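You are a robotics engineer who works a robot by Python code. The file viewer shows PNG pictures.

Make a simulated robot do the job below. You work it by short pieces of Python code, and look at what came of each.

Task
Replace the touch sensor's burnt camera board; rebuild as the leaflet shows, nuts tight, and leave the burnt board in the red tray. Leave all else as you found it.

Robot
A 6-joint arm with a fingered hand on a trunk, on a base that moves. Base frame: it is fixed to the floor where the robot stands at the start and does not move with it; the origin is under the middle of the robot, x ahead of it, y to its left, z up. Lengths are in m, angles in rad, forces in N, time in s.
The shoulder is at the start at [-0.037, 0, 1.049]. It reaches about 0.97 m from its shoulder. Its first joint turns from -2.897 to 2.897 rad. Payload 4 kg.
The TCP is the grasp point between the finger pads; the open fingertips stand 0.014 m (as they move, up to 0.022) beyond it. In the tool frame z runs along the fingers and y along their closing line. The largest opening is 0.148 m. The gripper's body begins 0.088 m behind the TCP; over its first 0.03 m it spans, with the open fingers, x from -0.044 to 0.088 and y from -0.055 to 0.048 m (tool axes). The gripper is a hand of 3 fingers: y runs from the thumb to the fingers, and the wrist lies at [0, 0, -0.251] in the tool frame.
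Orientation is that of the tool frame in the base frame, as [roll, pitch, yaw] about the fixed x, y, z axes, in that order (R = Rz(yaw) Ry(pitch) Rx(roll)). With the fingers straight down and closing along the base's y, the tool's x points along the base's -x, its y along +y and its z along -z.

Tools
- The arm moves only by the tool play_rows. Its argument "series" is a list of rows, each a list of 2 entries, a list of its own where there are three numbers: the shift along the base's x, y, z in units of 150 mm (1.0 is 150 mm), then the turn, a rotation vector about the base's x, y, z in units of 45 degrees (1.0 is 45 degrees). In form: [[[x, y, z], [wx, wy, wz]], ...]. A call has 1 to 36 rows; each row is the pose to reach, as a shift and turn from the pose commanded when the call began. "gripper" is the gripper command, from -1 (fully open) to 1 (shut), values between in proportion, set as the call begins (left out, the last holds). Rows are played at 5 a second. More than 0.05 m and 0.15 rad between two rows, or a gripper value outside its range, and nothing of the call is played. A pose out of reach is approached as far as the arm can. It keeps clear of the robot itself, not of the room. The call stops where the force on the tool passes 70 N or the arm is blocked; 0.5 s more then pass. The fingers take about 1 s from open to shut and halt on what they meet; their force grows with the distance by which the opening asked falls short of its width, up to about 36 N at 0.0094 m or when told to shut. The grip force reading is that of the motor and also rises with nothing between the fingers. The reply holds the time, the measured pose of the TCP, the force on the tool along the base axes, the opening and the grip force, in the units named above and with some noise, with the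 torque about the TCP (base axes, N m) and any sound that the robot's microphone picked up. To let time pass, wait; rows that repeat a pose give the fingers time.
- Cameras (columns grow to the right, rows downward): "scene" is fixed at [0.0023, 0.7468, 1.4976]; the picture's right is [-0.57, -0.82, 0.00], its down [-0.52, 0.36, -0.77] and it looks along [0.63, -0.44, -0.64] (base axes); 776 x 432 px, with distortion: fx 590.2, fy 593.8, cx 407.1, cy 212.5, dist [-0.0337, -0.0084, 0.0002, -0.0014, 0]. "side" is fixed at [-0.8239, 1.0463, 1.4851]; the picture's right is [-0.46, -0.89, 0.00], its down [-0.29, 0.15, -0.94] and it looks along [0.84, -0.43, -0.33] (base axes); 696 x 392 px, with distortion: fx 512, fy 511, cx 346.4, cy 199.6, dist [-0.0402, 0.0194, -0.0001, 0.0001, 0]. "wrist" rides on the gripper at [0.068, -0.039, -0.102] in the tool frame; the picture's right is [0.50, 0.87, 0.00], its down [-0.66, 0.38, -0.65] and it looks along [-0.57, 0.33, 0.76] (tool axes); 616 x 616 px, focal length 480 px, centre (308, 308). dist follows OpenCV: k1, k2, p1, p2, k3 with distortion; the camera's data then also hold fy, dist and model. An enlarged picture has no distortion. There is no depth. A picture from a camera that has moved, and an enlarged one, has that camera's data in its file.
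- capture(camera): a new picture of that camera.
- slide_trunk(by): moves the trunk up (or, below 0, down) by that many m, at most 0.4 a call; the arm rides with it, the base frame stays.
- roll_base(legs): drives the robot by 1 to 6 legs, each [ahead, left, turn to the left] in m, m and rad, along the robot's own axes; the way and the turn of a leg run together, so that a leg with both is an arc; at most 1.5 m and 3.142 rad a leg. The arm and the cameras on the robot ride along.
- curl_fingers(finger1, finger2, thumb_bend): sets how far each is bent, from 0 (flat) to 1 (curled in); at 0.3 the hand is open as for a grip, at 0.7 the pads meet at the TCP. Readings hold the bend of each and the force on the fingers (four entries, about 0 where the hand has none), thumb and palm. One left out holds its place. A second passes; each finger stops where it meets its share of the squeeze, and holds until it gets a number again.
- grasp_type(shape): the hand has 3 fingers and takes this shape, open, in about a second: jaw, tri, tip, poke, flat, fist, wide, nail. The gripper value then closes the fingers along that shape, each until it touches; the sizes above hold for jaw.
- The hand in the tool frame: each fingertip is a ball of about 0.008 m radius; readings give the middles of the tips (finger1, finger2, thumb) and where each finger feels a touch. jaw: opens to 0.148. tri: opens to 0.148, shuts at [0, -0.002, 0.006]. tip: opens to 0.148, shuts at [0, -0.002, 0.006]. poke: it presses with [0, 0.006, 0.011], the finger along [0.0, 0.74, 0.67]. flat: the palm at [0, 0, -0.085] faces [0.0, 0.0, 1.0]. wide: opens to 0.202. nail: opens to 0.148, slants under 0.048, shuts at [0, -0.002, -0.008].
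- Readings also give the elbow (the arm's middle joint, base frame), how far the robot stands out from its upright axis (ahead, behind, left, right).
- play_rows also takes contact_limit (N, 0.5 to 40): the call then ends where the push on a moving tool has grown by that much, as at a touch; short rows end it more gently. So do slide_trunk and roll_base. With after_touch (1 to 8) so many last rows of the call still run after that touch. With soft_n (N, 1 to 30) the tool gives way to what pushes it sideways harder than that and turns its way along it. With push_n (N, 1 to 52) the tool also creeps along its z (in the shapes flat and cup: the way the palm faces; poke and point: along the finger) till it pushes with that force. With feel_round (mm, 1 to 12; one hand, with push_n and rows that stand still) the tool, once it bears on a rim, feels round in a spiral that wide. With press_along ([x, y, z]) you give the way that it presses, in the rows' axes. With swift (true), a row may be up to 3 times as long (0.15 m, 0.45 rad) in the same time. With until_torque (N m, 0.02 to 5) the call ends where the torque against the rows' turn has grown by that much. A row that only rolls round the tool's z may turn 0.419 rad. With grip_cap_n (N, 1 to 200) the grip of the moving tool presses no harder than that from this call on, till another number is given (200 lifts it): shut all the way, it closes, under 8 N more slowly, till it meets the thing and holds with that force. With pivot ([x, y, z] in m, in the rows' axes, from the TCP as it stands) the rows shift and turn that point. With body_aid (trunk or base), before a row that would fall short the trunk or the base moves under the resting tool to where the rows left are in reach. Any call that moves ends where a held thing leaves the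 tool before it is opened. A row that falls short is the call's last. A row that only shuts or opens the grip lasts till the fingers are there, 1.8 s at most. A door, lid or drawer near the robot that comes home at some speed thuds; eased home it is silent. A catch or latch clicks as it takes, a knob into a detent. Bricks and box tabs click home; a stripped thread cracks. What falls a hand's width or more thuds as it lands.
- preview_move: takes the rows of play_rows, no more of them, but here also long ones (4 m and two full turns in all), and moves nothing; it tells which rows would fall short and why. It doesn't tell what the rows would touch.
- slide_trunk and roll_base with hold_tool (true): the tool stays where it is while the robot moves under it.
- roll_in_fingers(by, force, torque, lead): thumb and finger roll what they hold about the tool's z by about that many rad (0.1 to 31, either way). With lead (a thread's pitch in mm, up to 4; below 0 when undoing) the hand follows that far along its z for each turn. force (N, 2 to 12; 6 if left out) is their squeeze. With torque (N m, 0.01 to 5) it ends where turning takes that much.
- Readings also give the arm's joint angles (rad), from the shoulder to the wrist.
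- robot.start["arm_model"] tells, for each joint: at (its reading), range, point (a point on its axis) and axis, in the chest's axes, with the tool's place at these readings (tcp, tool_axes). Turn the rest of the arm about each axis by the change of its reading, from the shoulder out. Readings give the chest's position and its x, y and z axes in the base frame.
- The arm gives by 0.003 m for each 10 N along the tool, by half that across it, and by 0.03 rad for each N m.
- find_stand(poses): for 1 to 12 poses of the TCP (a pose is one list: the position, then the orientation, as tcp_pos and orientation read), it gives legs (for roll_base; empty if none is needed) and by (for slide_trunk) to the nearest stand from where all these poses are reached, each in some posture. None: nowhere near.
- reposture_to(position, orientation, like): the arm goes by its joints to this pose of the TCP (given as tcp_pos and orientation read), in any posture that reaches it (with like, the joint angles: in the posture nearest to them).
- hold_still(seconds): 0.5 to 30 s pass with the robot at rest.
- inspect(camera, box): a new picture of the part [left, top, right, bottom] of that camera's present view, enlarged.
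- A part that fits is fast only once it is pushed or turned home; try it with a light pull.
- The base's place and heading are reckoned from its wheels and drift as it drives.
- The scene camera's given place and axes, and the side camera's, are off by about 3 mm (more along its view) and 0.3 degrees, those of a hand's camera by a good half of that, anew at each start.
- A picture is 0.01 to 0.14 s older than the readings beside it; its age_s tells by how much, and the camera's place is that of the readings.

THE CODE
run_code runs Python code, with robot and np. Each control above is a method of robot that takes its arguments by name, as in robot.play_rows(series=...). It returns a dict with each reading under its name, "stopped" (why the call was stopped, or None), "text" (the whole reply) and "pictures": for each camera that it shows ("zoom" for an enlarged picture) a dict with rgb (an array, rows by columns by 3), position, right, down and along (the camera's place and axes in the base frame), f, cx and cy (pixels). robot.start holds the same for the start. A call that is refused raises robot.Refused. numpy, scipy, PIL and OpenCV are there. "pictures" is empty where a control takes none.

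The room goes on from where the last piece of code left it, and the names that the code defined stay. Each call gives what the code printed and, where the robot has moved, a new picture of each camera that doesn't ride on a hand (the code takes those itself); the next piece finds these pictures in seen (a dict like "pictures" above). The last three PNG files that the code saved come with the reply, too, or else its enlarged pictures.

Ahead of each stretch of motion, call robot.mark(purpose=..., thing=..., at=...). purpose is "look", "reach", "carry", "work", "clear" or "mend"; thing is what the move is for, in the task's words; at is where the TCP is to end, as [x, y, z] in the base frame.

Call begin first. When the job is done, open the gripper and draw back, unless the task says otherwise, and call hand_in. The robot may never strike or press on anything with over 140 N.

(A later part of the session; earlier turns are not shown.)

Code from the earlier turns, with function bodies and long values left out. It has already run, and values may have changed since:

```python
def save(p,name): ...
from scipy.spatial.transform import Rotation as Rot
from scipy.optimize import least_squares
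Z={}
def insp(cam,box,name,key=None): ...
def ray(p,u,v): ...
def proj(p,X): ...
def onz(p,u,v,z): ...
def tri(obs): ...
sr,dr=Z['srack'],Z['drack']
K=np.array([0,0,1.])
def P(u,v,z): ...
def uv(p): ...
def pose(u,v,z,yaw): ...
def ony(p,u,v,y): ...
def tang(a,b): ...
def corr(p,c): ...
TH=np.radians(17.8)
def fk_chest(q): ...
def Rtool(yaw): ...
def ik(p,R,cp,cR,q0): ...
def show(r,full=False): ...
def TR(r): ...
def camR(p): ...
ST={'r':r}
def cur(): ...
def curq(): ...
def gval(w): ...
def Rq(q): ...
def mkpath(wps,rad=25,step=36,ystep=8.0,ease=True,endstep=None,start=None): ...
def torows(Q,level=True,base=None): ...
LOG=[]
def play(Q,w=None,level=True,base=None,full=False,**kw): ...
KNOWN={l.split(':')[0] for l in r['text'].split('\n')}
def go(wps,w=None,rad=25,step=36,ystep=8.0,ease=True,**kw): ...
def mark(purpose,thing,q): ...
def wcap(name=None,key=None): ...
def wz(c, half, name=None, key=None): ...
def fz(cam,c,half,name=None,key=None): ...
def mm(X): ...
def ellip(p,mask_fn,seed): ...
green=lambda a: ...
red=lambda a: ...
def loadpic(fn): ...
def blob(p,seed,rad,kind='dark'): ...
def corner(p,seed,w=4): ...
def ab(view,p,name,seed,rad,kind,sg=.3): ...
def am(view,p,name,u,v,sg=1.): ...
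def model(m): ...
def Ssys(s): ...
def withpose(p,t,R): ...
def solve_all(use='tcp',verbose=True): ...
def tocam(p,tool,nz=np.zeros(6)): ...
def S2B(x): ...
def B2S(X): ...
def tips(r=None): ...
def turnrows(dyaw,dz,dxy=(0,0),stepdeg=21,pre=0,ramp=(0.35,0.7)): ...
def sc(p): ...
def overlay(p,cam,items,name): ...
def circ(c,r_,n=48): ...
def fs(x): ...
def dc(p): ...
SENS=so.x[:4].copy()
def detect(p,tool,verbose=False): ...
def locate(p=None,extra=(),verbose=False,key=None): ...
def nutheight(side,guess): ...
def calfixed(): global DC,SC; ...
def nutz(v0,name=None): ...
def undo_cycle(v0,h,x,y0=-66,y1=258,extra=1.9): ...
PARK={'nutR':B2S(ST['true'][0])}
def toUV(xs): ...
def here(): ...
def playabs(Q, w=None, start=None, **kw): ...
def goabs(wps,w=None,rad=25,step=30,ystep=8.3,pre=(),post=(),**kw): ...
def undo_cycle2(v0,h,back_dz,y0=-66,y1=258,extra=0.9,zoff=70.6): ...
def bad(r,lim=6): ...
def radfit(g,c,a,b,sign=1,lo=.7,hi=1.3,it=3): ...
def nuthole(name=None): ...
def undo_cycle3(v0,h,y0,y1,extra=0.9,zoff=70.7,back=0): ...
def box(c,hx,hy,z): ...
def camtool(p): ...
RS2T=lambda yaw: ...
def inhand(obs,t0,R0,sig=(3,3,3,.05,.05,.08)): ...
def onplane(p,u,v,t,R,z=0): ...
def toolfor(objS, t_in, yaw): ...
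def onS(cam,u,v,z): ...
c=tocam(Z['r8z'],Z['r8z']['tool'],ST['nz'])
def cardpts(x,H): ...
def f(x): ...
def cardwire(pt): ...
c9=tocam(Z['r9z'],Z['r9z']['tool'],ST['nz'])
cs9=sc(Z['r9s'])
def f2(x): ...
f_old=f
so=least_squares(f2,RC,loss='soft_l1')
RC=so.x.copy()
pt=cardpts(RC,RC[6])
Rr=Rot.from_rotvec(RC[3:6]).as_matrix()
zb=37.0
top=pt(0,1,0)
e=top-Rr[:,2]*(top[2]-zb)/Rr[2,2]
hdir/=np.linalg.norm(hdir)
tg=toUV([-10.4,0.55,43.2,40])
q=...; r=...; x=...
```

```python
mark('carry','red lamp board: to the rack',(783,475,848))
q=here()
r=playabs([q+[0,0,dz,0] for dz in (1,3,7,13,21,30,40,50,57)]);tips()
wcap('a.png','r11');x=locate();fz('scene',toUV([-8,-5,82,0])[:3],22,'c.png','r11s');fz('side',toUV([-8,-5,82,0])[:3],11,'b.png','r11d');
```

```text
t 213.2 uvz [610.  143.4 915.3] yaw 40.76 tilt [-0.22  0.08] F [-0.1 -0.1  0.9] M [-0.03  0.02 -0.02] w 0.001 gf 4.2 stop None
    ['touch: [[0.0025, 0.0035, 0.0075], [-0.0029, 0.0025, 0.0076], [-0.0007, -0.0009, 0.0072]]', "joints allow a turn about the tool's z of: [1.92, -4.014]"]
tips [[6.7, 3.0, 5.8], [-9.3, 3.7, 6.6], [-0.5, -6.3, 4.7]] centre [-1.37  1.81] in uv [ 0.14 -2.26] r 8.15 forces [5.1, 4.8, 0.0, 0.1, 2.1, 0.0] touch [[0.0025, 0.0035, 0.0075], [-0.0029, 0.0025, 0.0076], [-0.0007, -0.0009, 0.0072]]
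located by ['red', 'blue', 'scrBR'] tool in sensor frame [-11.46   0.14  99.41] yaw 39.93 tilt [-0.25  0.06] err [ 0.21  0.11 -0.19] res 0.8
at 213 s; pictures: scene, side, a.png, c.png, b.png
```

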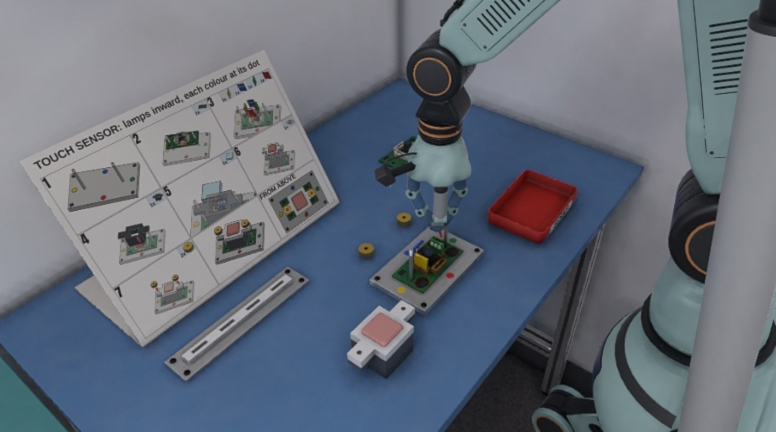

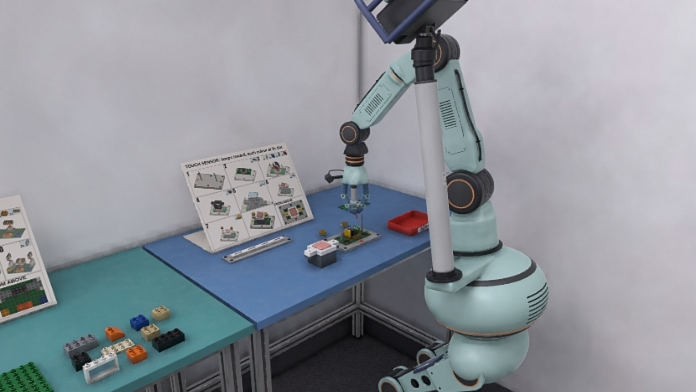

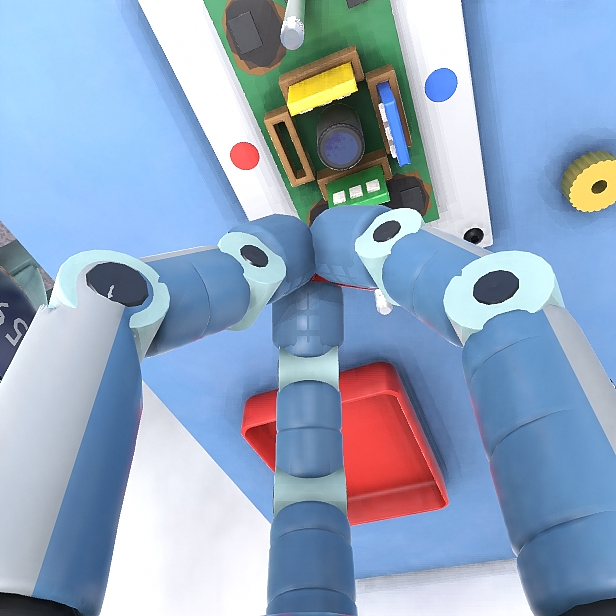

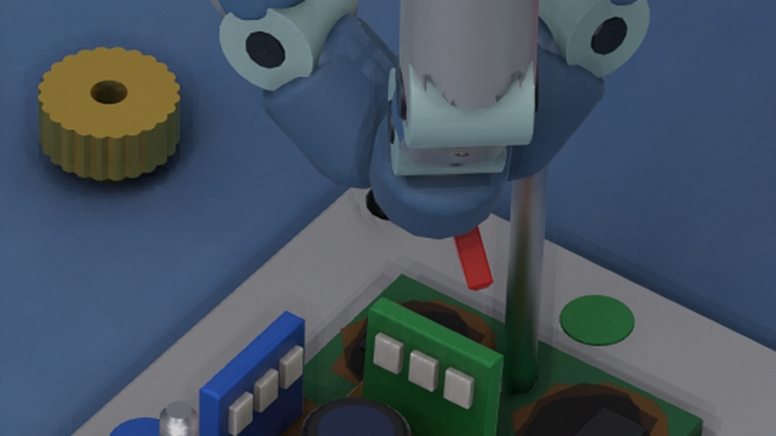

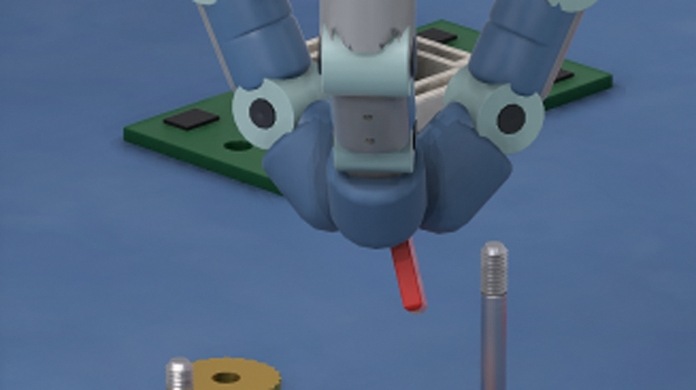

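```python
HC=28.7
def cpt(t,R,a,b,c_): return t+R@np.array([a*2,b*11.9,-c_*HC])
def fixedtool(cam,true):  # a fixed camera expressed in the tool frame (mm)
    tt,RR=true;return withpose(cam,RR.T@(cam['position']-tt)*1000,RR.T@camR(cam))
def fitcard(obs,t0,R0,sig=(1.5,1.5,1.5,.06,.06,.06),lines=()):
    def f(x):
        R=Rot.from_rotvec(x[3:6]).as_matrix()@R0;r=list(x/np.array(sig))
        for cam,X,u,v,sg in obs: r+=list((proj(cam,cpt(t0+x[:3],R,*X))-[u+.5,v+.5])/sg)
        for cam,A,B,u,v,sg in lines:
            a,b=proj(cam,np.array([cpt(t0+x[:3],R,*A),cpt(t0+x[:3],R,*B)]));n=np.array([-(b-a)[1],(b-a)[0]])/np.linalg.norm(b-a);r.append((np.array([u+.5,v+.5])-a)@n/sg)
        return np.array(r)
    so=least_squares(f,np.zeros(6),x_scale=[1,1,1,.02,.02,.02],loss='soft_l1',f_scale=1.5)
    sd=np.sqrt(np.diag(np.linalg.inv(so.jac.T@so.jac)))
    print('card top centre',(t0+so.x[:3]).round(2),'moved',so.x[:3].round(2),'turned deg',np.degrees(so.x[3:]).round(1),'sd',sd[:3].round(2),np.degrees(sd[3:]).round(1),'\n res',np.round(so.fun[6:],1))
    return t0+so.x[:3],Rot.from_rotvec(so.x[3:]).as_matrix()@R0
def wire(t,R): return [('poly',[cpt(t,R,a,b,c_) for b,c_ in((-1,0),(1,0),(1,1),(-1,1))]) for a in(-1,1)]
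T11=ST['true'];Rst=RS2T(39.88)
t0=Rst@(RC[:3]-np.array([-10.61,0.7,43.18]));R0=Rst@Rr
z=wz((335,285),50,None,'r11z')
overlay(z,camtool(z),wire(t0,R0),'a.png');overlay(Z['r11s'],fixedtool(sc(Z['r11s']),T11),wire(t0,R0),'b.png');overlay(Z['r11d'],fixedtool(dc(Z['r11d']),T11),wire(t0,R0),'c.png')
for a,b in [((274,296),(204,217)),((365,225),(308,180)),((448,159),(408,144)),((527,97),(504,109))]:
    X,e=tri([(sc(sr),*a),(dc(dr),*b)]);print(B2S(X).round(1),e,onS(sc(sr),*a,0.5).round(1))
```

```text
[159.  335.5   2.7] [0.73 0.73] [161.  335.3   0.5]
[159.7 285.1   2.1] [0.44 0.44] [160.9 284.7   0.5]
[160.2 235.    1.9] [0.58 0.58] [161.4 234.8   0.5]
[160.5 184.6   2. ] [0.36 0.36] [161.5 184.1   0.5]
at 213 s; pictures: a.png, b.png, c.png
```

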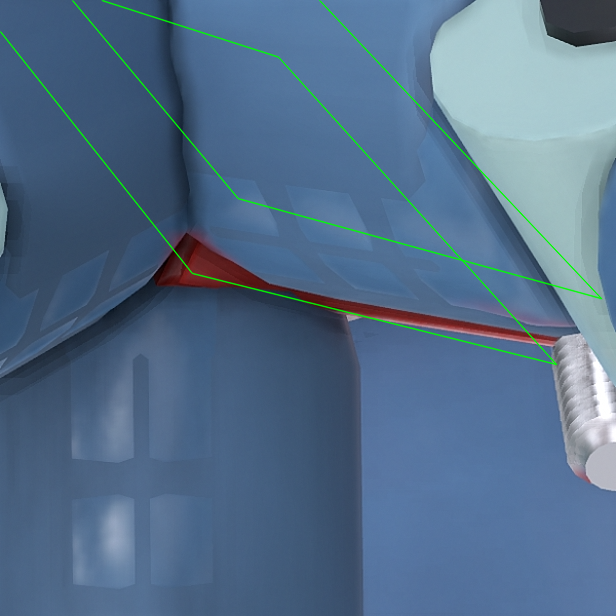

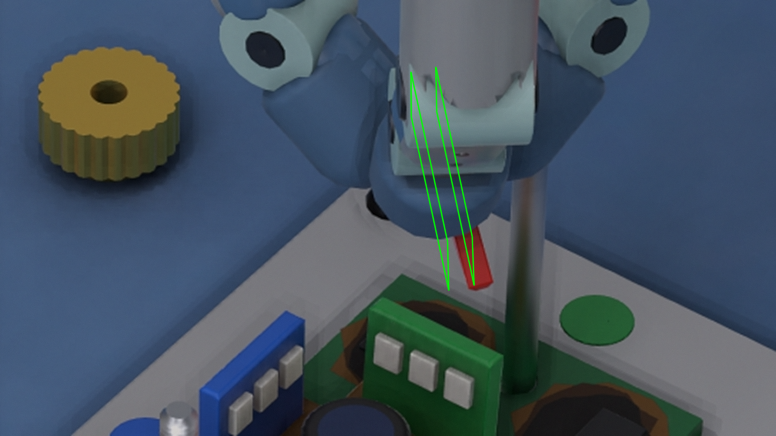

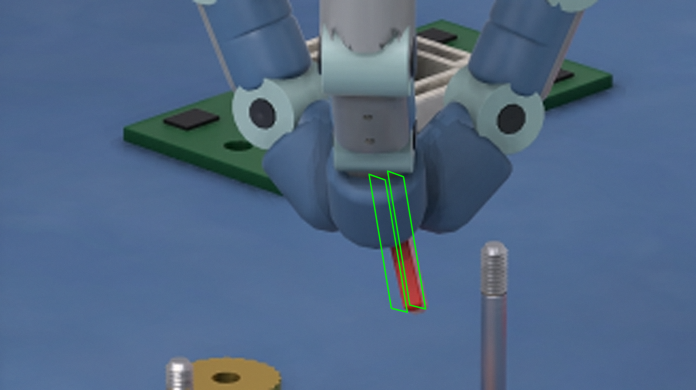

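```python
cw=camtool(Z['r11z']);cs=fixedtool(sc(Z['r11s']),T11);cd=fixedtool(dc(Z['r11d']),T11)
obsR=[(cw,(-1,1,0),157,284,5),(cs,(1,1,1),470,291,2.5),(cs,(-1,1,1),493,286,2.5),(cd,(1,1,1),404,311,2.5),(cd,(-1,1,1),421,312,3),(cd,(-1,-1,1),428,306,3)]
linR=[(cw,(-1,1,0),(-1,-1,0),350,313,3),(cw,(-1,1,0),(-1,-1,0),550,346,3),(cs,(1,1,0),(1,1,1),455,237,2),(cs,(-1,1,0),(-1,1,1),477,227,2),(cd,(1,1,0),(1,1,1),391,247,2)]
tR,RR_=fitcard(obsR,t0,R0,sig=(2,2,2,.1,.1,.1),lines=linR)
print(RR_)
# general 6-dof moves
def mk6(wps,start,rad=25,step=30,astep=8.0,pre=(),post=()):
    # wps: (position uvz mm, rotation matrix in base); returns poses row by row
    R0_=start[1];W=[start]+list(wps)
    pts=[(W[0][0],0.)]
    for i in range(1,len(W)-1):
        a,b,c=W[i-1][0],W[i][0],W[i+1][0];fa=min(.5,rad/max(1e-6,np.linalg.norm(b-a)));fc=min(.5,rad/max(1e-6,np.linalg.norm(c-b)))
        A=np.r_[b+(a-b)*fa,i-fa];B=np.r_[b,i];C=np.r_[b+(c-b)*fc,i+fc]
        for s_ in np.linspace(0,1,12): x_=(1-s_)**2*A+2*s_*(1-s_)*B+s_*s_*C;pts.append((x_[:3],x_[3]))
    pts.append((W[-1][0],len(W)-1.))
    from scipy.spatial.transform import Slerp
    sl=Slerp(np.arange(len(W)),Rot.from_matrix([w_[1] for w_ in W]))
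    X=np.array([p_[0] for p_ in pts]);Tt=np.array([p_[1] for p_ in pts]);Rs=sl(Tt)
    c=np.maximum(np.linalg.norm(np.diff(X,axis=0),axis=1)/step,np.degrees((Rs[1:]*Rs[:-1].inv()).magnitude())/astep)+1e-9
    S=np.r_[0,np.cumsum(c)];n=max(2,int(np.ceil(S[-1]+1.5)))
    while True:
        k=np.arange(n);sp=np.minimum(1,np.minimum((k+1)/2.2,(n-k)/2.8))
        if sp.sum()>=S[-1]: break
        n+=1
    ss=np.cumsum(sp)/sp.sum()*S[-1]
    Xs=np.stack([np.interp(ss,S,X[:,j]) for j in range(3)],1);Rs=sl(np.clip(np.interp(ss,S,Tt),0,len(W)-1)).as_matrix()
    return list(zip(Xs,Rs))
def here6(): return uv(ST['true'][0])*1000,ST['true'][1]
def rows6(poses):
    p0,R0_=here6();rows=[];prev=np.zeros(3)
    for X,R in poses:
        rv=Rot.from_matrix(R@R0_.T).as_rotvec();a=np.linalg.norm(rv)
        if a>1e-6:
            alt=rv*(1-2*np.pi/a)
            if np.linalg.norm(alt-prev)<np.linalg.norm(rv-prev): rv=alt
        prev=rv;rows.append([[float(x) for x in P(*((X-p0)/1000))/0.15],[float(x) for x in rv/(np.pi/4)]])
    return rows
def play6(poses,w=None,**kw):
    if w is not None: kw['gripper']=gval(w)
    r=robot.play_rows(series=rows6(poses),**kw);ST['r']=r;LOG.append(r['text']);show(r)
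    extra=[l for l in r['text'].split('\n') if l.split(':')[0] not in KNOWN and not l.startswith(('joints allow','touch'))]
    if extra: print('   ',extra)
    if r['stopped'] or 'push_n' in kw or 'soft_n' in kw or 'out of reach' in r['text']: ST['true']=cur()
    else: ST['true']=(P(*(poses[-1][0]/1000)),poses[-1][1])
    return r
def cardgoal(bottomS,yawS,tin,Rin):
    # tool pose that stands the held board upright, its bottom centre at bottomS, inner face toward yawS (sensor frame)
    Rc=Rot.from_euler('z',TH+np.radians(SENS[3]+yawS)).as_matrix();R=Rc@Rin.T
    return uv(S2B(bottomS)-R@cpt(tin,Rin,0,0,1)/1000)*1000,R
SLOT=[np.array([160.5,184.5+50.3*k,1.5]) for k in range(4)]
g=cardgoal(SLOT[3]+[0,0,7],180,tR,RR_);print(g[0],uv(g[1][:,2]),Rot.from_matrix(g[1]).as_euler('xyz'))
p0,R0_=here6()
path=mk6([(p0+[0,0,12],R0_),(np.array([g[0][0]-10,g[0][1]-20,915]),g[1]),g],(p0,R0_),rad=40,step=25)
print(len(path));print(robot.preview_move(series=rows6(path))['text'])
```

```text
card top centre [-0.75 11.77  4.45] moved [-0.35 -0.84  0.31] turned deg [-1.8 -0.4 -7. ] sd [0.23 0.33 0.34] [1.4 0.9 1. ] 
 res [-0.  -0.2 -0.7  0.4  0.  -0.4  0.8  0.4  1.1 -1.4 -0.1  0.6 -0.3  0.  -0.9  0.1  0.2]
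[[ 0.969  -0.0289  0.2455]
 [-0.1141 -0.9333  0.3406]
 [ 0.2193 -0.3581 -0.9076]]
[776.5263 468.5839 853.1167] [-0.2243  0.3549 -0.9076] [ 2.7826 -0.2481 -2.8466]
23
every row is in reach
fingertips at the last pose, as now bent (base frame): [[0.587, 0.686, 0.851], [0.601, 0.692, 0.847], [0.595, 0.679, 0.847]]
at 213 s; pictures: scene, side
```

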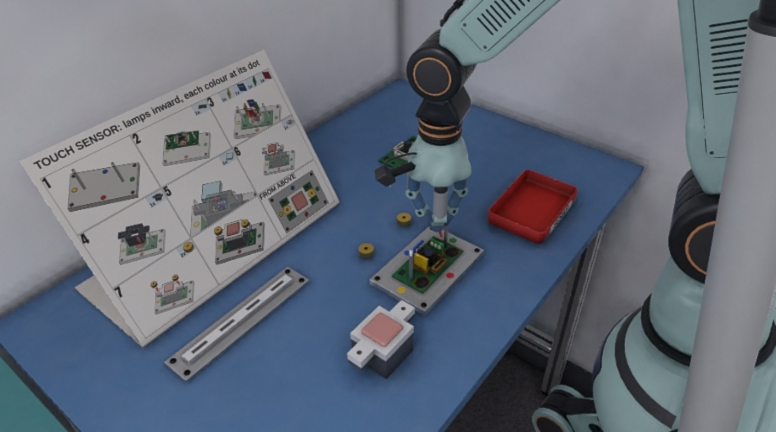

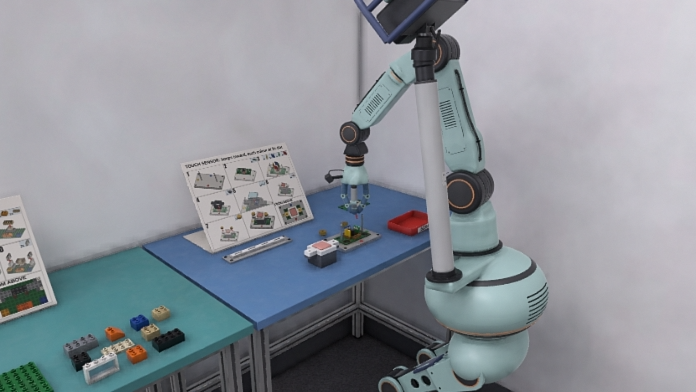

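```python
path=mk6([(p0+[0,0,20],R0_),(np.array([g[0][0]-10,g[0][1]-20,915]),g[1]),g],(p0,R0_),rad=40,step=25)
r=play6(path);tips()
wcap('a.png','k1');cs_=toUV(np.r_[SLOT[3]+[0,0,12],0])[:3]
fz('scene',cs_,22,'c.png','k1s');fz('side',cs_,11,'b.png','k1d');
```

```text
Traceback (most recent call last):
  File "code87", line 3, in <module>
    r=play6(path);tips()
  File "code86", line 41, in play6
    r=robot.play_rows(series=rows6(poses),**kw);ST['r']=r;LOG.append(r['text']);show(r)
Refused: row 3 steps farther than a row can; nothing moved
at 213 s; pictures: scene, side
```

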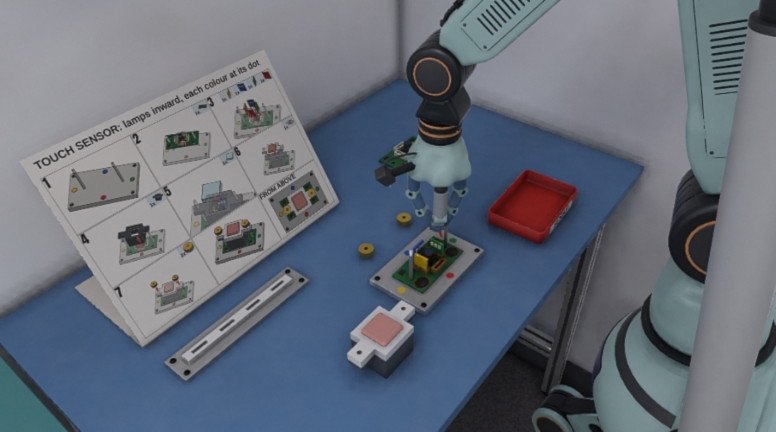

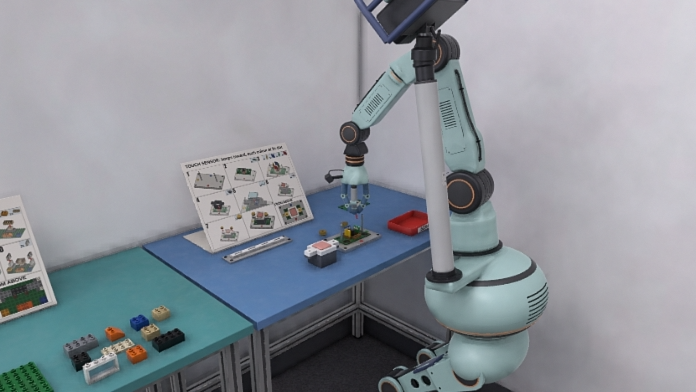

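```python
def steps(path):
    rw=rows6(path);X=np.array([[0,0,0]]+[r_[0] for r_ in rw])*150;Rv=Rot.from_rotvec(np.array([[0,0,0]]+[r_[1] for r_ in rw])*np.pi/4)
    return np.linalg.norm(np.diff(X,axis=0),axis=1).round(1),(Rv[1:]*Rv[:-1].inv()).magnitude().round(3)
print(steps(path))
path=mk6([(p0+[0,0,20],R0_),(np.array([g[0][0]-10,g[0][1]-20,915]),g[1]),g],(p0,R0_),rad=40,step=25,astep=7.3);print(steps(path))
r=play6(path);tips()
wcap('a.png','k1');cs_=toUV(np.r_[SLOT[3]+[0,0,12],0])[:3]
fz('scene',cs_,22,'c.png','k1s');fz('side',cs_,11,'b.png','k1d');
```

```text
(array([11.2, 19.2,  9.8, 15. , 19.8, 19.8, 19.8, 19.8, 19.8, 19.8, 19.8, 19.8, 19.8, 19.8, 19.8, 19.8, 19.8, 15.3, 11.2, 22.8, 24.5, 17.6,  8.8]), array([0.   , 0.   , 0.162, 0.138, 0.138, 0.138, 0.138, 0.138, 0.138, 0.138, 0.138, 0.138, 0.138, 0.138, 0.138, 0.138, 0.138, 0.138, 0.159, 0.   , 0.   ,
       0.   , 0.   ]))
(array([11. , 18.9,  8.7, 12.1, 17.6, 17.8, 17.8, 17.8, 17.8, 17.8, 17.8, 17.8, 17.8, 17.8, 17.8, 17.8, 17.8, 17.8, 17.4, 12.3, 10.2, 22.8, 24.2, 17.4,  8.7]), array([0.   , 0.   , 0.144, 0.124, 0.124, 0.124, 0.124, 0.124, 0.124, 0.124, 0.124, 0.124, 0.124, 0.124, 0.124, 0.124, 0.124, 0.124, 0.124, 0.124, 0.138,
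       0.   , 0.   , 0.   , 0.   ]))
t 218.7 uvz [776.6 468.2 851.8] yaw 179.19 tilt [-13.21  20.62] F [ 0.  -0.3 -0.7] M [ 0.   -0.02  0.03] w 0.0004 gf 4.3 stop None
tips [[6.7, 3.0, 5.8], [-9.3, 3.7, 6.6], [-0.5, -6.3, 4.7]] centre [-1.37  1.81] in uv [1.51 1.67] r 8.15 forces [5.0, 4.7, 0.0, 0.0, 1.4, 0.0] touch [[0.0013, 0.0034, 0.0066], [-0.0028, 0.0025, 0.0073], [0.0006, -0.0009, 0.0088]]
at 219 s; pictures: scene, side, a.png, c.png, b.png
```

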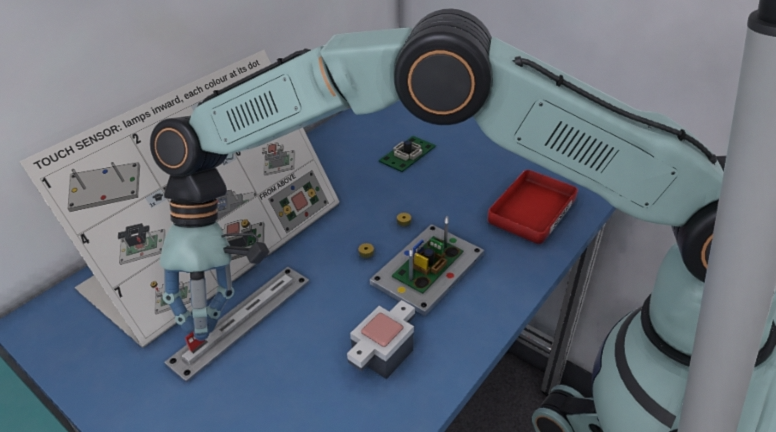

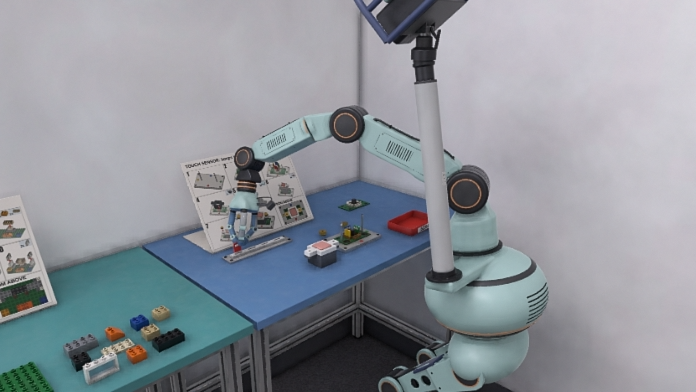

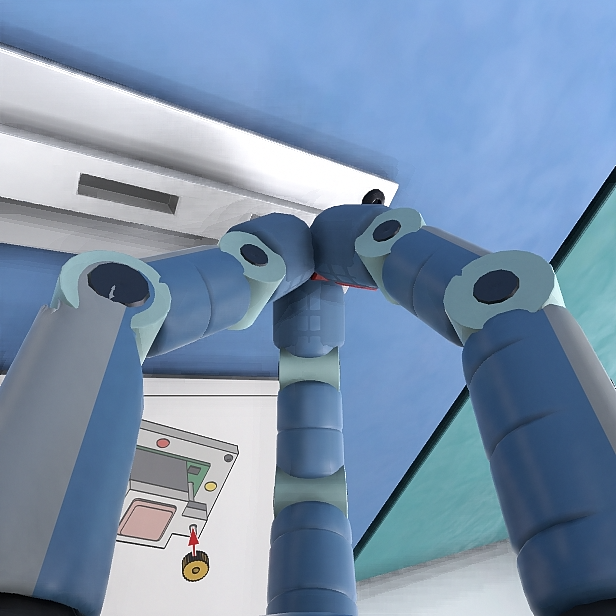

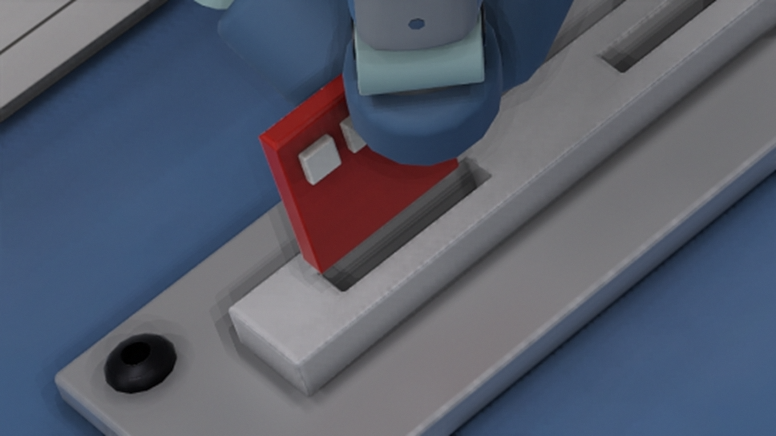

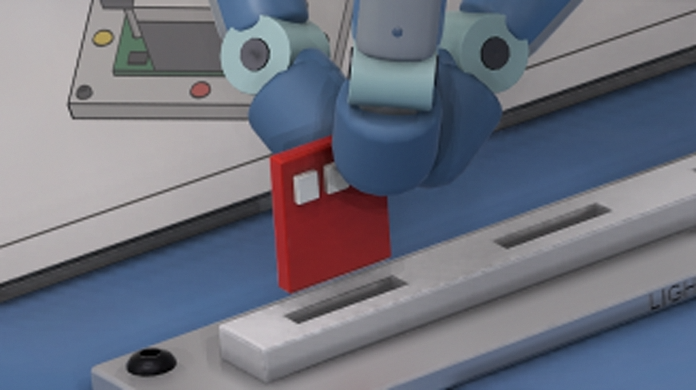

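```python
wz((128,195),70,'a.png','k1z');
cs_=toUV(np.r_[SLOT[3]+[0,0,10],0])[:3]
fz('scene',cs_,15,'c.png','k1s2');fz('side',cs_,8,'b.png','k1d2');
```

```text
at 219 s; pictures: a.png, c.png, b.png
```

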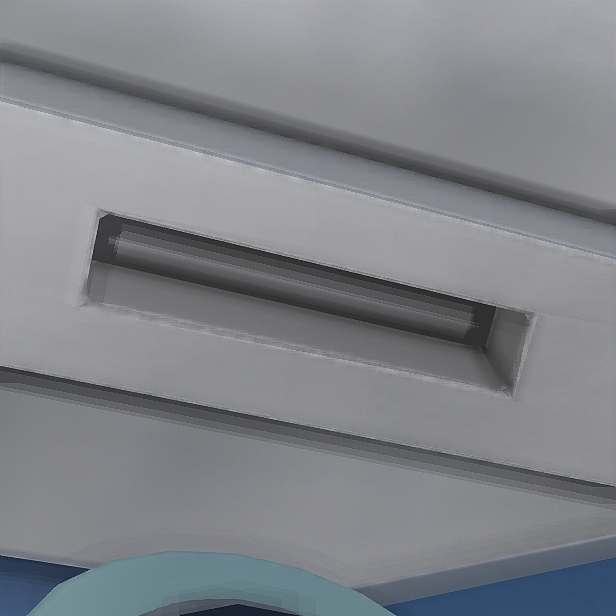

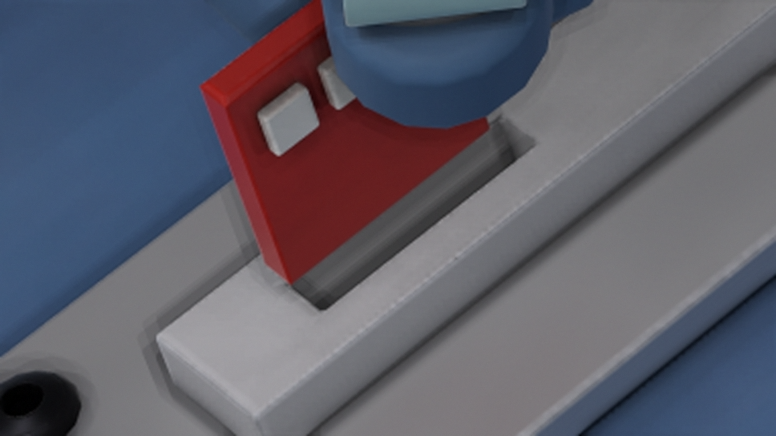

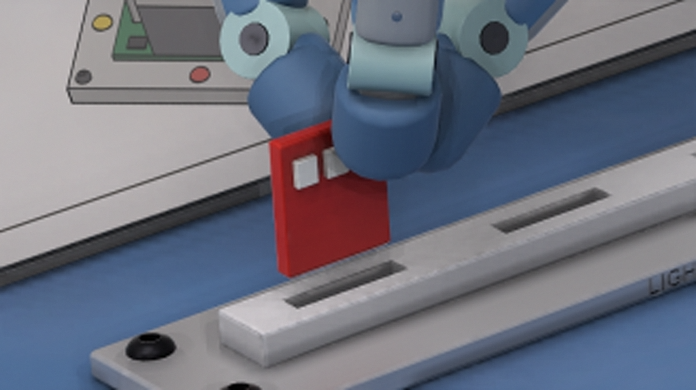

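```python
cw=tocam(Z['k1z'],Z['k1z']['tool'])
cor=np.array([onS(cw,u,v,1.5) for u,v in((97,208),(535,313),(513,396),(86,303))]);print(cor.round(2),cor.mean(0))
print('bar',onS(cw,300,173,1.5),onS(cw,300,421,1.5))
def shifted(cam,dxy):
    q=dict(cam);q['cx']=cam['cx']+dxy[0];q['cy']=cam['cy']+dxy[1];return q
def fitslot(cams_pts,centre):
    def f(x):
        r=[]
        for i,(cam,pts_) in enumerate(cams_pts):
            for (dv,a,b),u,v in pts_: r+=list((proj(shifted(cam,x[2+2*i:4+2*i]),S2B(centre+[a*x[0],dv+b*x[1],0]))-[u+.5,v+.5])/1.5)
        return np.array(r)
    so=least_squares(f,[2.7,13]+[0]*(2*len(cams_pts)));print('slot half sizes',so.x[:2],'shifts',so.x[2:].round(1),so.fun.round(1))
    return [shifted(cam,so.x[2+2*i:4+2*i]) for i,(cam,_) in enumerate(cams_pts)]
cs,cd=fitslot([(sc(Z['k1s2']),[((0,-1,1),323,311),((0,-1,-1),537,143),((0,1,-1),500,114)]),(dc(Z['k1d2']),[((0,-1,1),298,309),((0,1,1),283,299),((0,1,-1),392,260),((0,-1,-1),407,268),((-50.3,1,1),492,226),((-50.3,-1,1),505,234),((-50.3,1,-1),595,187),((-50.3,-1,-1),610,195)])],SLOT[3])
def camS(cam):  # camera in the sensor frame (mm)
    o,Rs=Ssys(SENS);return withpose(cam,Rs.T@(cam['position']-o)*1000,Rs.T@camR(cam))
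cs,cd=camS(cs),camS(cd)
obs=[(cs,(-1,-1,0),200,87,3),(cs,(1,-1,0),226,107,3),(cs,(1,-1,1),289,285,2.5),(cs,(-1,-1,1),263,262,3),(cs,(1,1,1),491,130,2.5),(cd,(-1,-1,0),269,141,1.5),(cd,(1,-1,0),281,148,1.5),(cd,(1,-1,1),289,277,1.2),(cd,(-1,-1,1),278,270,1.5),(cd,(1,1,1),390,241,1.2)]
R180=Rot.from_euler('z',np.pi).as_matrix()
tc_,Rc_=fitcard(obs,SLOT[3]+[0,0,7+HC],R180,sig=(3,3,3,.06,.06,.06))
print('bottom centre rel. slot',cpt(tc_,Rc_,0,0,1)-SLOT[3],[ (cpt(tc_,Rc_,0,b,1)-SLOT[3]).round(2) for b in(-1,1)])
overlay(Z['k1s2'],cs,wire(tc_,Rc_),'a.png');overlay(Z['k1d2'],cd,wire(tc_,Rc_),'b.png')
```

```text
[[159.29 268.07   1.5 ]
 [159.41 294.13   1.5 ]
 [165.3  294.28   1.5 ]
 [165.12 268.47   1.5 ]] [162.2795 281.2385   1.5   ]
bar [154.3005 278.3134   1.5   ] [169.9064 281.7147   1.5   ]
slot half sizes [ 2.8565 12.9957] shifts [ 2.3 -4.9  6.2 -2.1] [-0.1 -0.5 -0.4 -0.2  0.4  0.8 -0.6 -0.4 -1.4  0.5 -0.9  0.4 -0.1  0.7 -0.7 -0.9  1.5 -0.7  0.7  0.1  1.6  0.2]
card top centre [156.4  339.43  38.66] moved [-4.1   4.03  1.46] turned deg [-0.6 -2.7 -0.8] sd [0.38 0.2  0.24] [0.3 0.6 0.8] 
 res [ 0.7 -0.4  0.6  0.2  1.1 -0.2  1.2  0.2  0.3 -0.  -0.4 -0.2 -1.  -0.4 -1.2  0.2 -1.   0.2 -0.4 -0.2]
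bottom centre rel. slot [-2.7618  3.7296  8.4919] [array([-2.59, 15.63,  8.37]), array([-2.94, -8.17,  8.61])]
at 219 s; pictures: a.png, b.png
```

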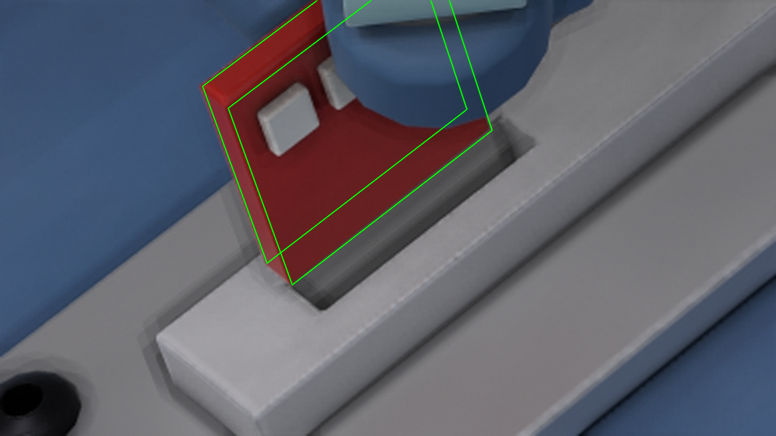

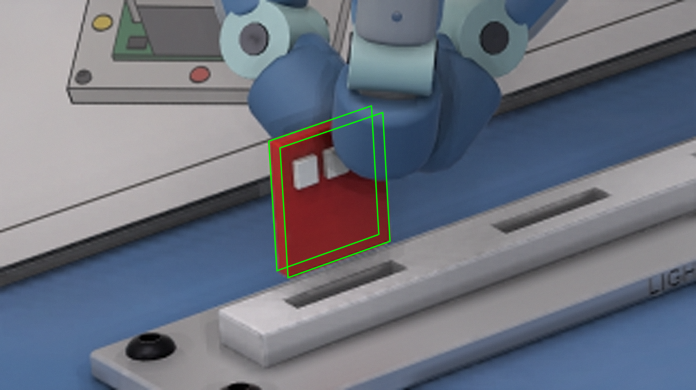

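```python
SLOT0=[s_.copy() for s_ in SLOT]
def nudge(dS,rotS=(0,0,0),about=None):
    # shift (mm) and turn (deg) in the sensor's axes; 'about' is the turning point relative to the TCP (sensor axes)
    p0,R0_=here6();o,Rs=Ssys(SENS);dR=Rot.from_rotvec(Rs@np.radians(rotS)).as_matrix()
    a=np.zeros(3) if about is None else Rs@np.array(about,float)
    return p0+uv(Rs@np.array(dS,float)+a-dR@a),dR@R0_
def lerp6(g,fr):
    p0,R0_=here6();rv=Rot.from_matrix(g[1]@R0_.T).as_rotvec()
    return [(p0+(g[0]-p0)*f_,Rot.from_rotvec(rv*f_).as_matrix()@R0_) for f_ in fr]
bot=Ssys(SENS)[1].T@(ST['true'][1]@cpt(tR,RR_,0,0,1))
g=nudge((2.7,-3.7,-6.3),(0.4,2.4,0.6),bot)
r=play6(lerp6(g,(.35,.8,1)))
fz('scene',cs_,15,'c.png','k2s');fz('side',cs_,8,'b.png','k2d');
```

```text
t 219.8 uvz [781.1 465.5 847.2] yaw 179.94 tilt [-15.2   20.77] F [ 1.  -0.7 -0.2] M [-0.04  0.05 -0.01] w 0.0004 gf 4.4 stop None
at 220 s; pictures: scene, side, c.png, b.png
```

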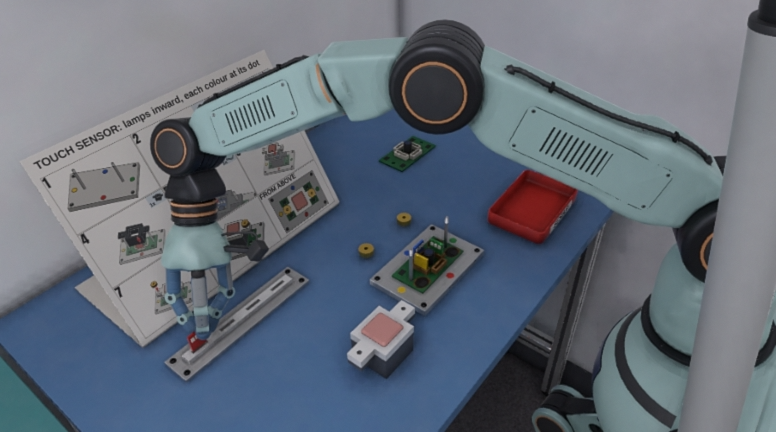

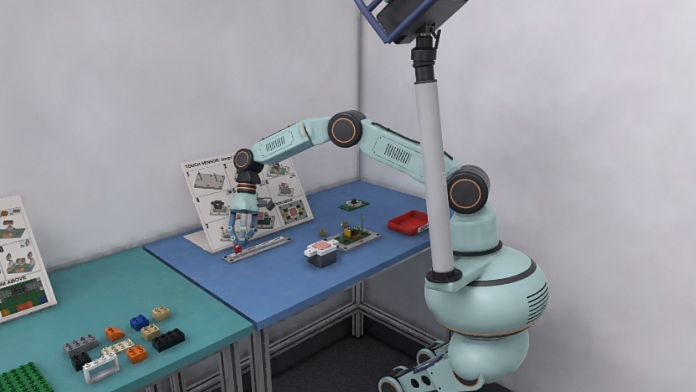

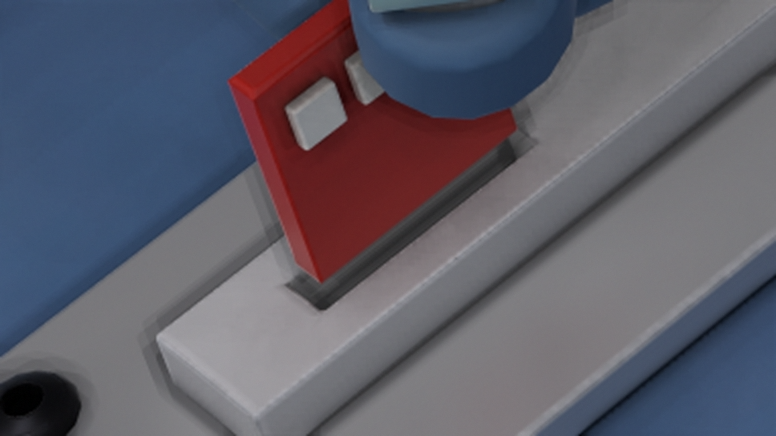

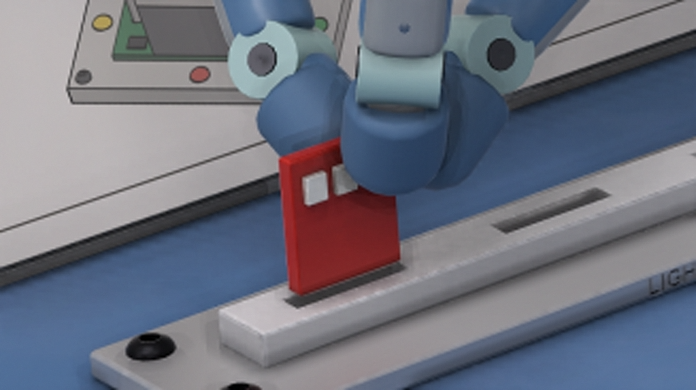

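```python
obs=[(cs,(-1,-1,0),227,82,3),(cs,(1,-1,0),253,101,3),(cs,(1,-1,1),320,284,2.5),(cs,(-1,-1,1),294,262,3),(cs,(1,1,1),518,130,2.5),(cd,(-1,-1,0),279,157,1.5),(cd,(1,-1,0),291,164,1.5),(cd,(1,-1,1),300,294,1.2),(cd,(-1,-1,1),289,287,1.5),(cd,(1,1,1),401,259,1.2)]
tc_,Rc_=fitcard(obs,SLOT[3]+[0,0,2+HC],R180,sig=(3,3,3,.06,.06,.06))
e=cpt(tc_,Rc_,0,0,1)-SLOT[3];print('bottom centre rel. slot',e)
if np.abs(e[:2]).max()<1.2:
    p0,R0_=here6();d=nudge((-e[0],-e[1],0))[0]-p0
    r=play6([(p0+d+[0,0,-dz],R0_) for dz in (0.5,2.5,4.5,6.5,8.5,e[2]+7.5,e[2]+8.5)],contact_limit=2.5);tips()
    fz('scene',cs_,15,'c.png','k3s');fz('side',cs_,8,'b.png','k3d');
```

```text
card top centre [159.84 335.4   32.75] moved [-0.66  0.    0.55] turned deg [-0.2 -0.9 -0.7] sd [0.39 0.21 0.26] [0.4 0.6 0.8] 
 res [ 1.  -0.3  0.7  0.3  0.7 -0.4  1.   0.1  0.5  0.3 -0.5 -0.  -1.1 -0.5 -0.9  0.1 -0.8  0.5 -0.7 -0.6]
bottom centre rel. slot [-0.2051 -0.0833  2.5515]
t 221.8 uvz [780.5 465.6 837.6] yaw 179.94 tilt [-15.19  20.87] F [-0.4 -0.4  1.1] M [ 0.04 -0.02  0.  ] w 0.0012 gf 5.2 stop stopped in row 7: the force on the tool changed by as much as was asked; the commanded pose now lies on the row's line, as far along as the tool got
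    ["stopped in row 7: the force on the tool changed by as much as was asked; the commanded pose now lies on the row's line, as far along as the tool got"]
tips [[6.7, 3.0, 5.8], [-9.3, 3.7, 6.6], [0.3, -5.5, 5.5]] centre [-1.34  2.4 ] in uv [1.54 2.23] r 8.06 forces [6.1, 5.5, 0.0, 0.1, 1.6, 0.1] touch [[0.002, 0.0027, 0.007], [-0.0019, 0.0039, 0.0072], [0.0003, -0.0003, 0.0072]]
at 222 s; pictures: scene, side, c.png, b.png
```

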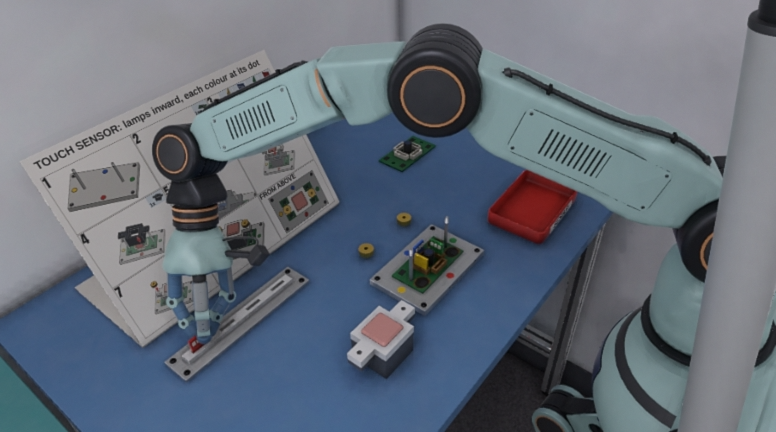

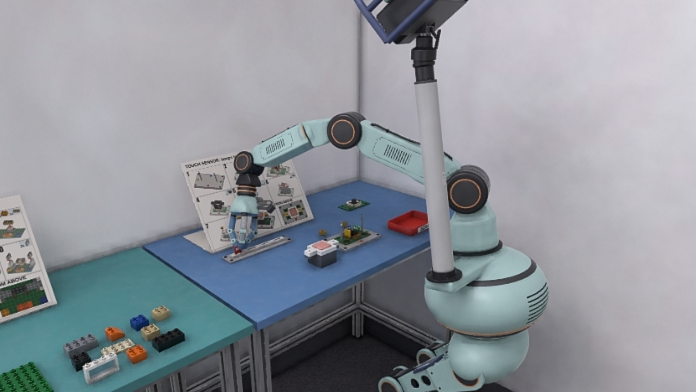

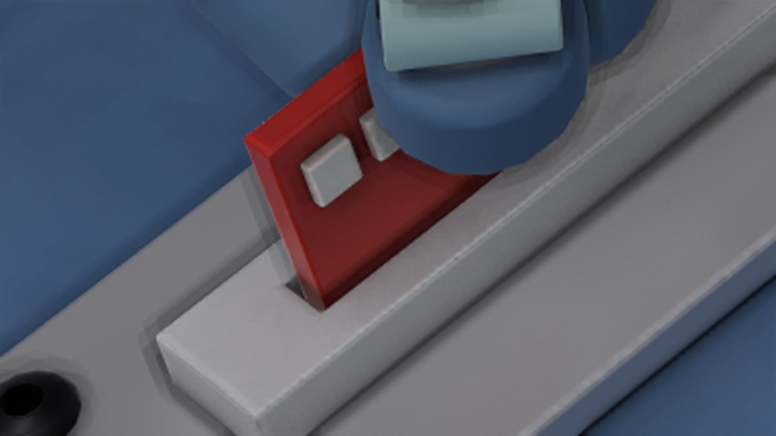

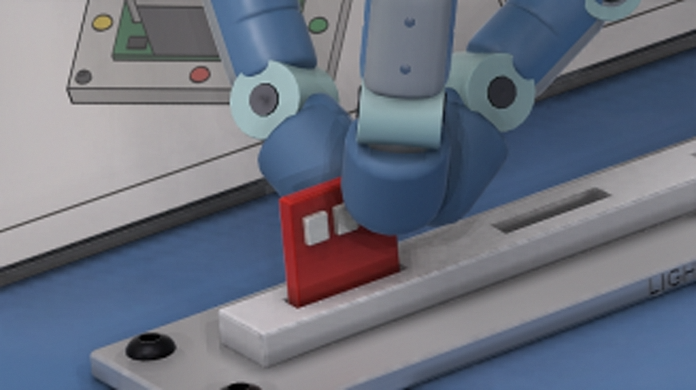

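```python
PARK['red']=here6()
p0,R0_=here6()
mark('clear','red lamp board',p0+[0,0,40])
r=play6([(p0+[0,0,dz],R0_) for dz in (0,0,2,8,18,30)],w=15)
fz('scene',cs_,15,'c.png','k4s')
tg=toUV([-9,20.85,88,271.5]);mark('reach','yellow lamp board',toUV([-9,20.85,33.5,0]))
p0,R0_=here6()
path=mk6([(np.array([p0[0]-15,p0[1]-30,920]),Rot.from_rotvec(Rot.from_matrix(Rtool(tg[3])@R0_.T).as_rotvec()*.15).as_matrix()@R0_),(tg[:3]+[10,20,12],Rtool(tg[3]-3)),(tg[:3],Rtool(tg[3]))],(p0,R0_),rad=30,step=30,astep=7.3)
r=play6(path,w=50);tips()
wcap('a.png','y0');x=locate(verbose=True,key='y0');wz(toUV([0,10,25,0])[:3],85,'b.png','y0z');
```

```text
t 224.0 uvz [780.1 466.3 867.7] yaw 179.82 tilt [-15.16  20.8 ] F [ 0.1 -0.1 -0.2] M [-0.02 -0.03  0.01] w 0.0156 gf 0.0 stop None
t 227.9 uvz [613.2 163.5 905.1] yaw 272.47 tilt [ 0.28 -0.27] F [-1.  -0.5 -0.2] M [ 0.01 -0.04 -0.03] w 0.0498 gf 0.2 stop None
tips [[28.4, 16.5, 6.2], [-29.1, 17.4, 6.3], [0.7, -32.8, 5.7]] centre [-0.61  0.37] in uv [-0.39  0.59] r 33.19 forces [0.1, 0.0, 0.0, 0.0, 0.0, 0.0] touch None
red [-0.4 -0. ] [1. 1.] True
yellow [-0.6  0.2] [0.88 0.9 ] False
scrFL [-0.8  0.1] [1.04 1.  ] True
scrBL [ 7.9 -2.4] [1.06 1.71] False
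located by ['red', 'scrFL'] tool in sensor frame [-8.5  20.13 89.08] yaw 271.76 tilt [ 0.27 -0.29] err [-0.3   0.06 -0.31] res 0.2
at 228 s; pictures: scene, side, c.png, a.png, b.png
```

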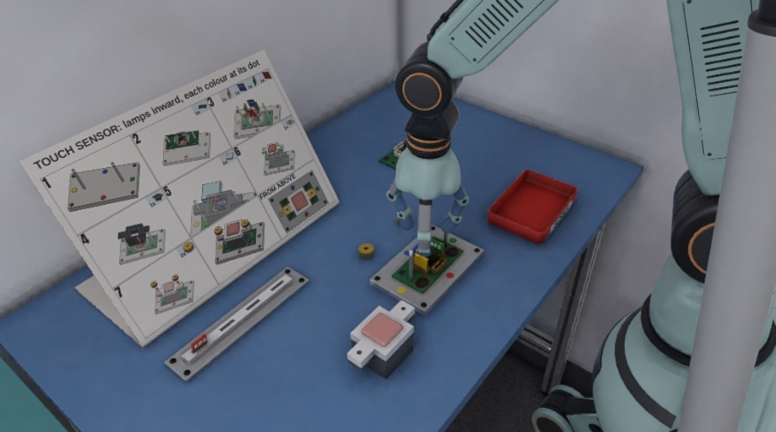

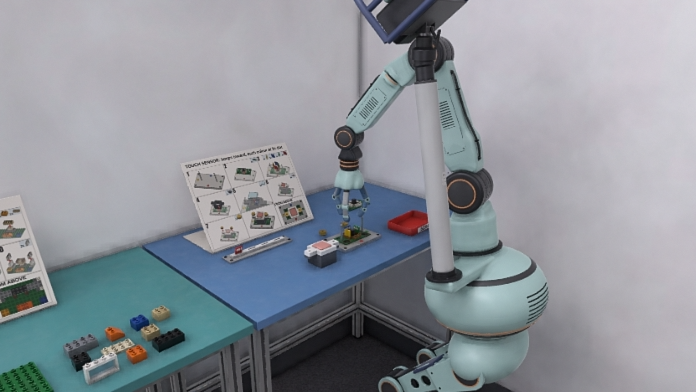

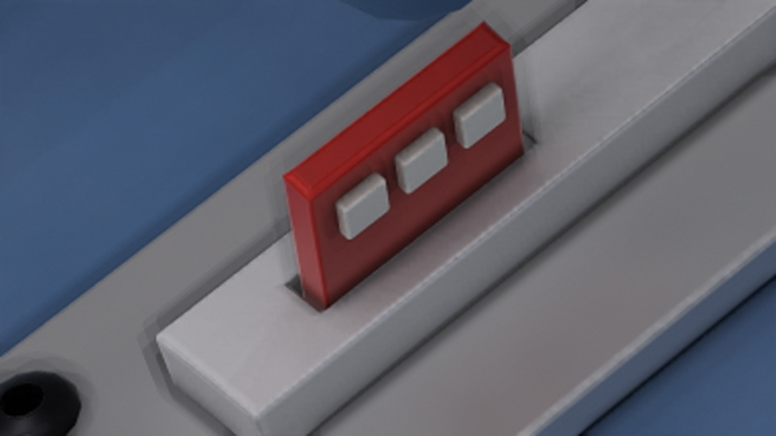

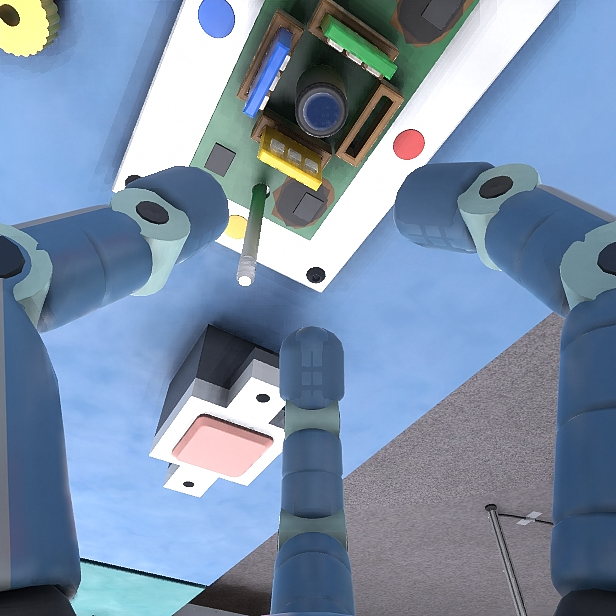

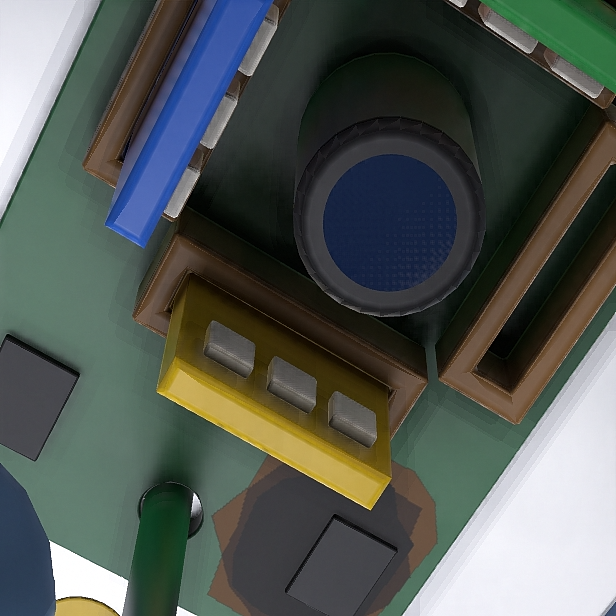

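```python
c=tocam(Z['y0z'],Z['y0z']['tool'],ST['nz'])
Y=np.array([onS(c,u,v,33.6) for u,v in((156,393),(371,511),(392,479),(175,360))]);print(Y.round(2),Y.mean(0));print('blue end',onS(c,105,226,33.6),onS(c,143,247,33.6),'lens',onS(c,389,221,28))
cy=Y.mean(0);goal=np.array([cy[0]-9,cy[1],33.3,271.3])
q=here();tg=toUV(goal)
r=goabs([(tg[0],tg[1],q[2]-22,tg[3]),tg],rad=15,step=15);tips()
wcap('a.png','y1');x=locate(verbose=True);wz((290,250),110,'b.png','y1z');print('goal',goal)
```

```text
[[ 11.56  23.74  33.6 ]
 [-12.35  23.28  33.6 ]
 [-12.27  19.31  33.6 ]
 [ 11.55  19.95  33.6 ]] [-0.3798 21.5676 33.6   ]
blue end [22.6676 12.4108 33.6   ] [18.929  12.2635 33.6   ] lens [ 0.2541  0.1827 28.    ]
t 229.4 uvz [610.5 165.7 846.7] yaw 271.90 tilt [ 0.1  -0.23] F [-0.2  0.6  0.2] M [0.02 0.03 0.03] w 0.0498 gf 0.0 stop None
    ["joints allow a turn about the tool's z of: [5.76, -0.175]"]
tips [[28.4, 16.5, 6.2], [-29.1, 17.4, 6.3], [0.7, -32.8, 5.7]] centre [-0.61  0.37] in uv [-0.39  0.6 ] r 33.19 forces [0.1, 0.1, 0.0, 0.0, 0.0, 0.0] touch None
blue [-2.5  3.5] [0.99 0.99] True
yellow [-4.6  0. ] [1.01 0.84] False
scrFL [-0.3  0.2] [2.71 2.06] False
scrBL [-2.6  5.4] [2.21 1.69] False
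located by ['blue'] tool in sensor frame [-11.08  21.49  30.72] yaw 270.96 tilt [ 0.09 -0.24] err [-0.16 -0.86 -0.27] res 0.0
goal [ -9.3798  21.5676  33.3    271.3   ]
at 229 s; pictures: scene, side, a.png, b.png
```

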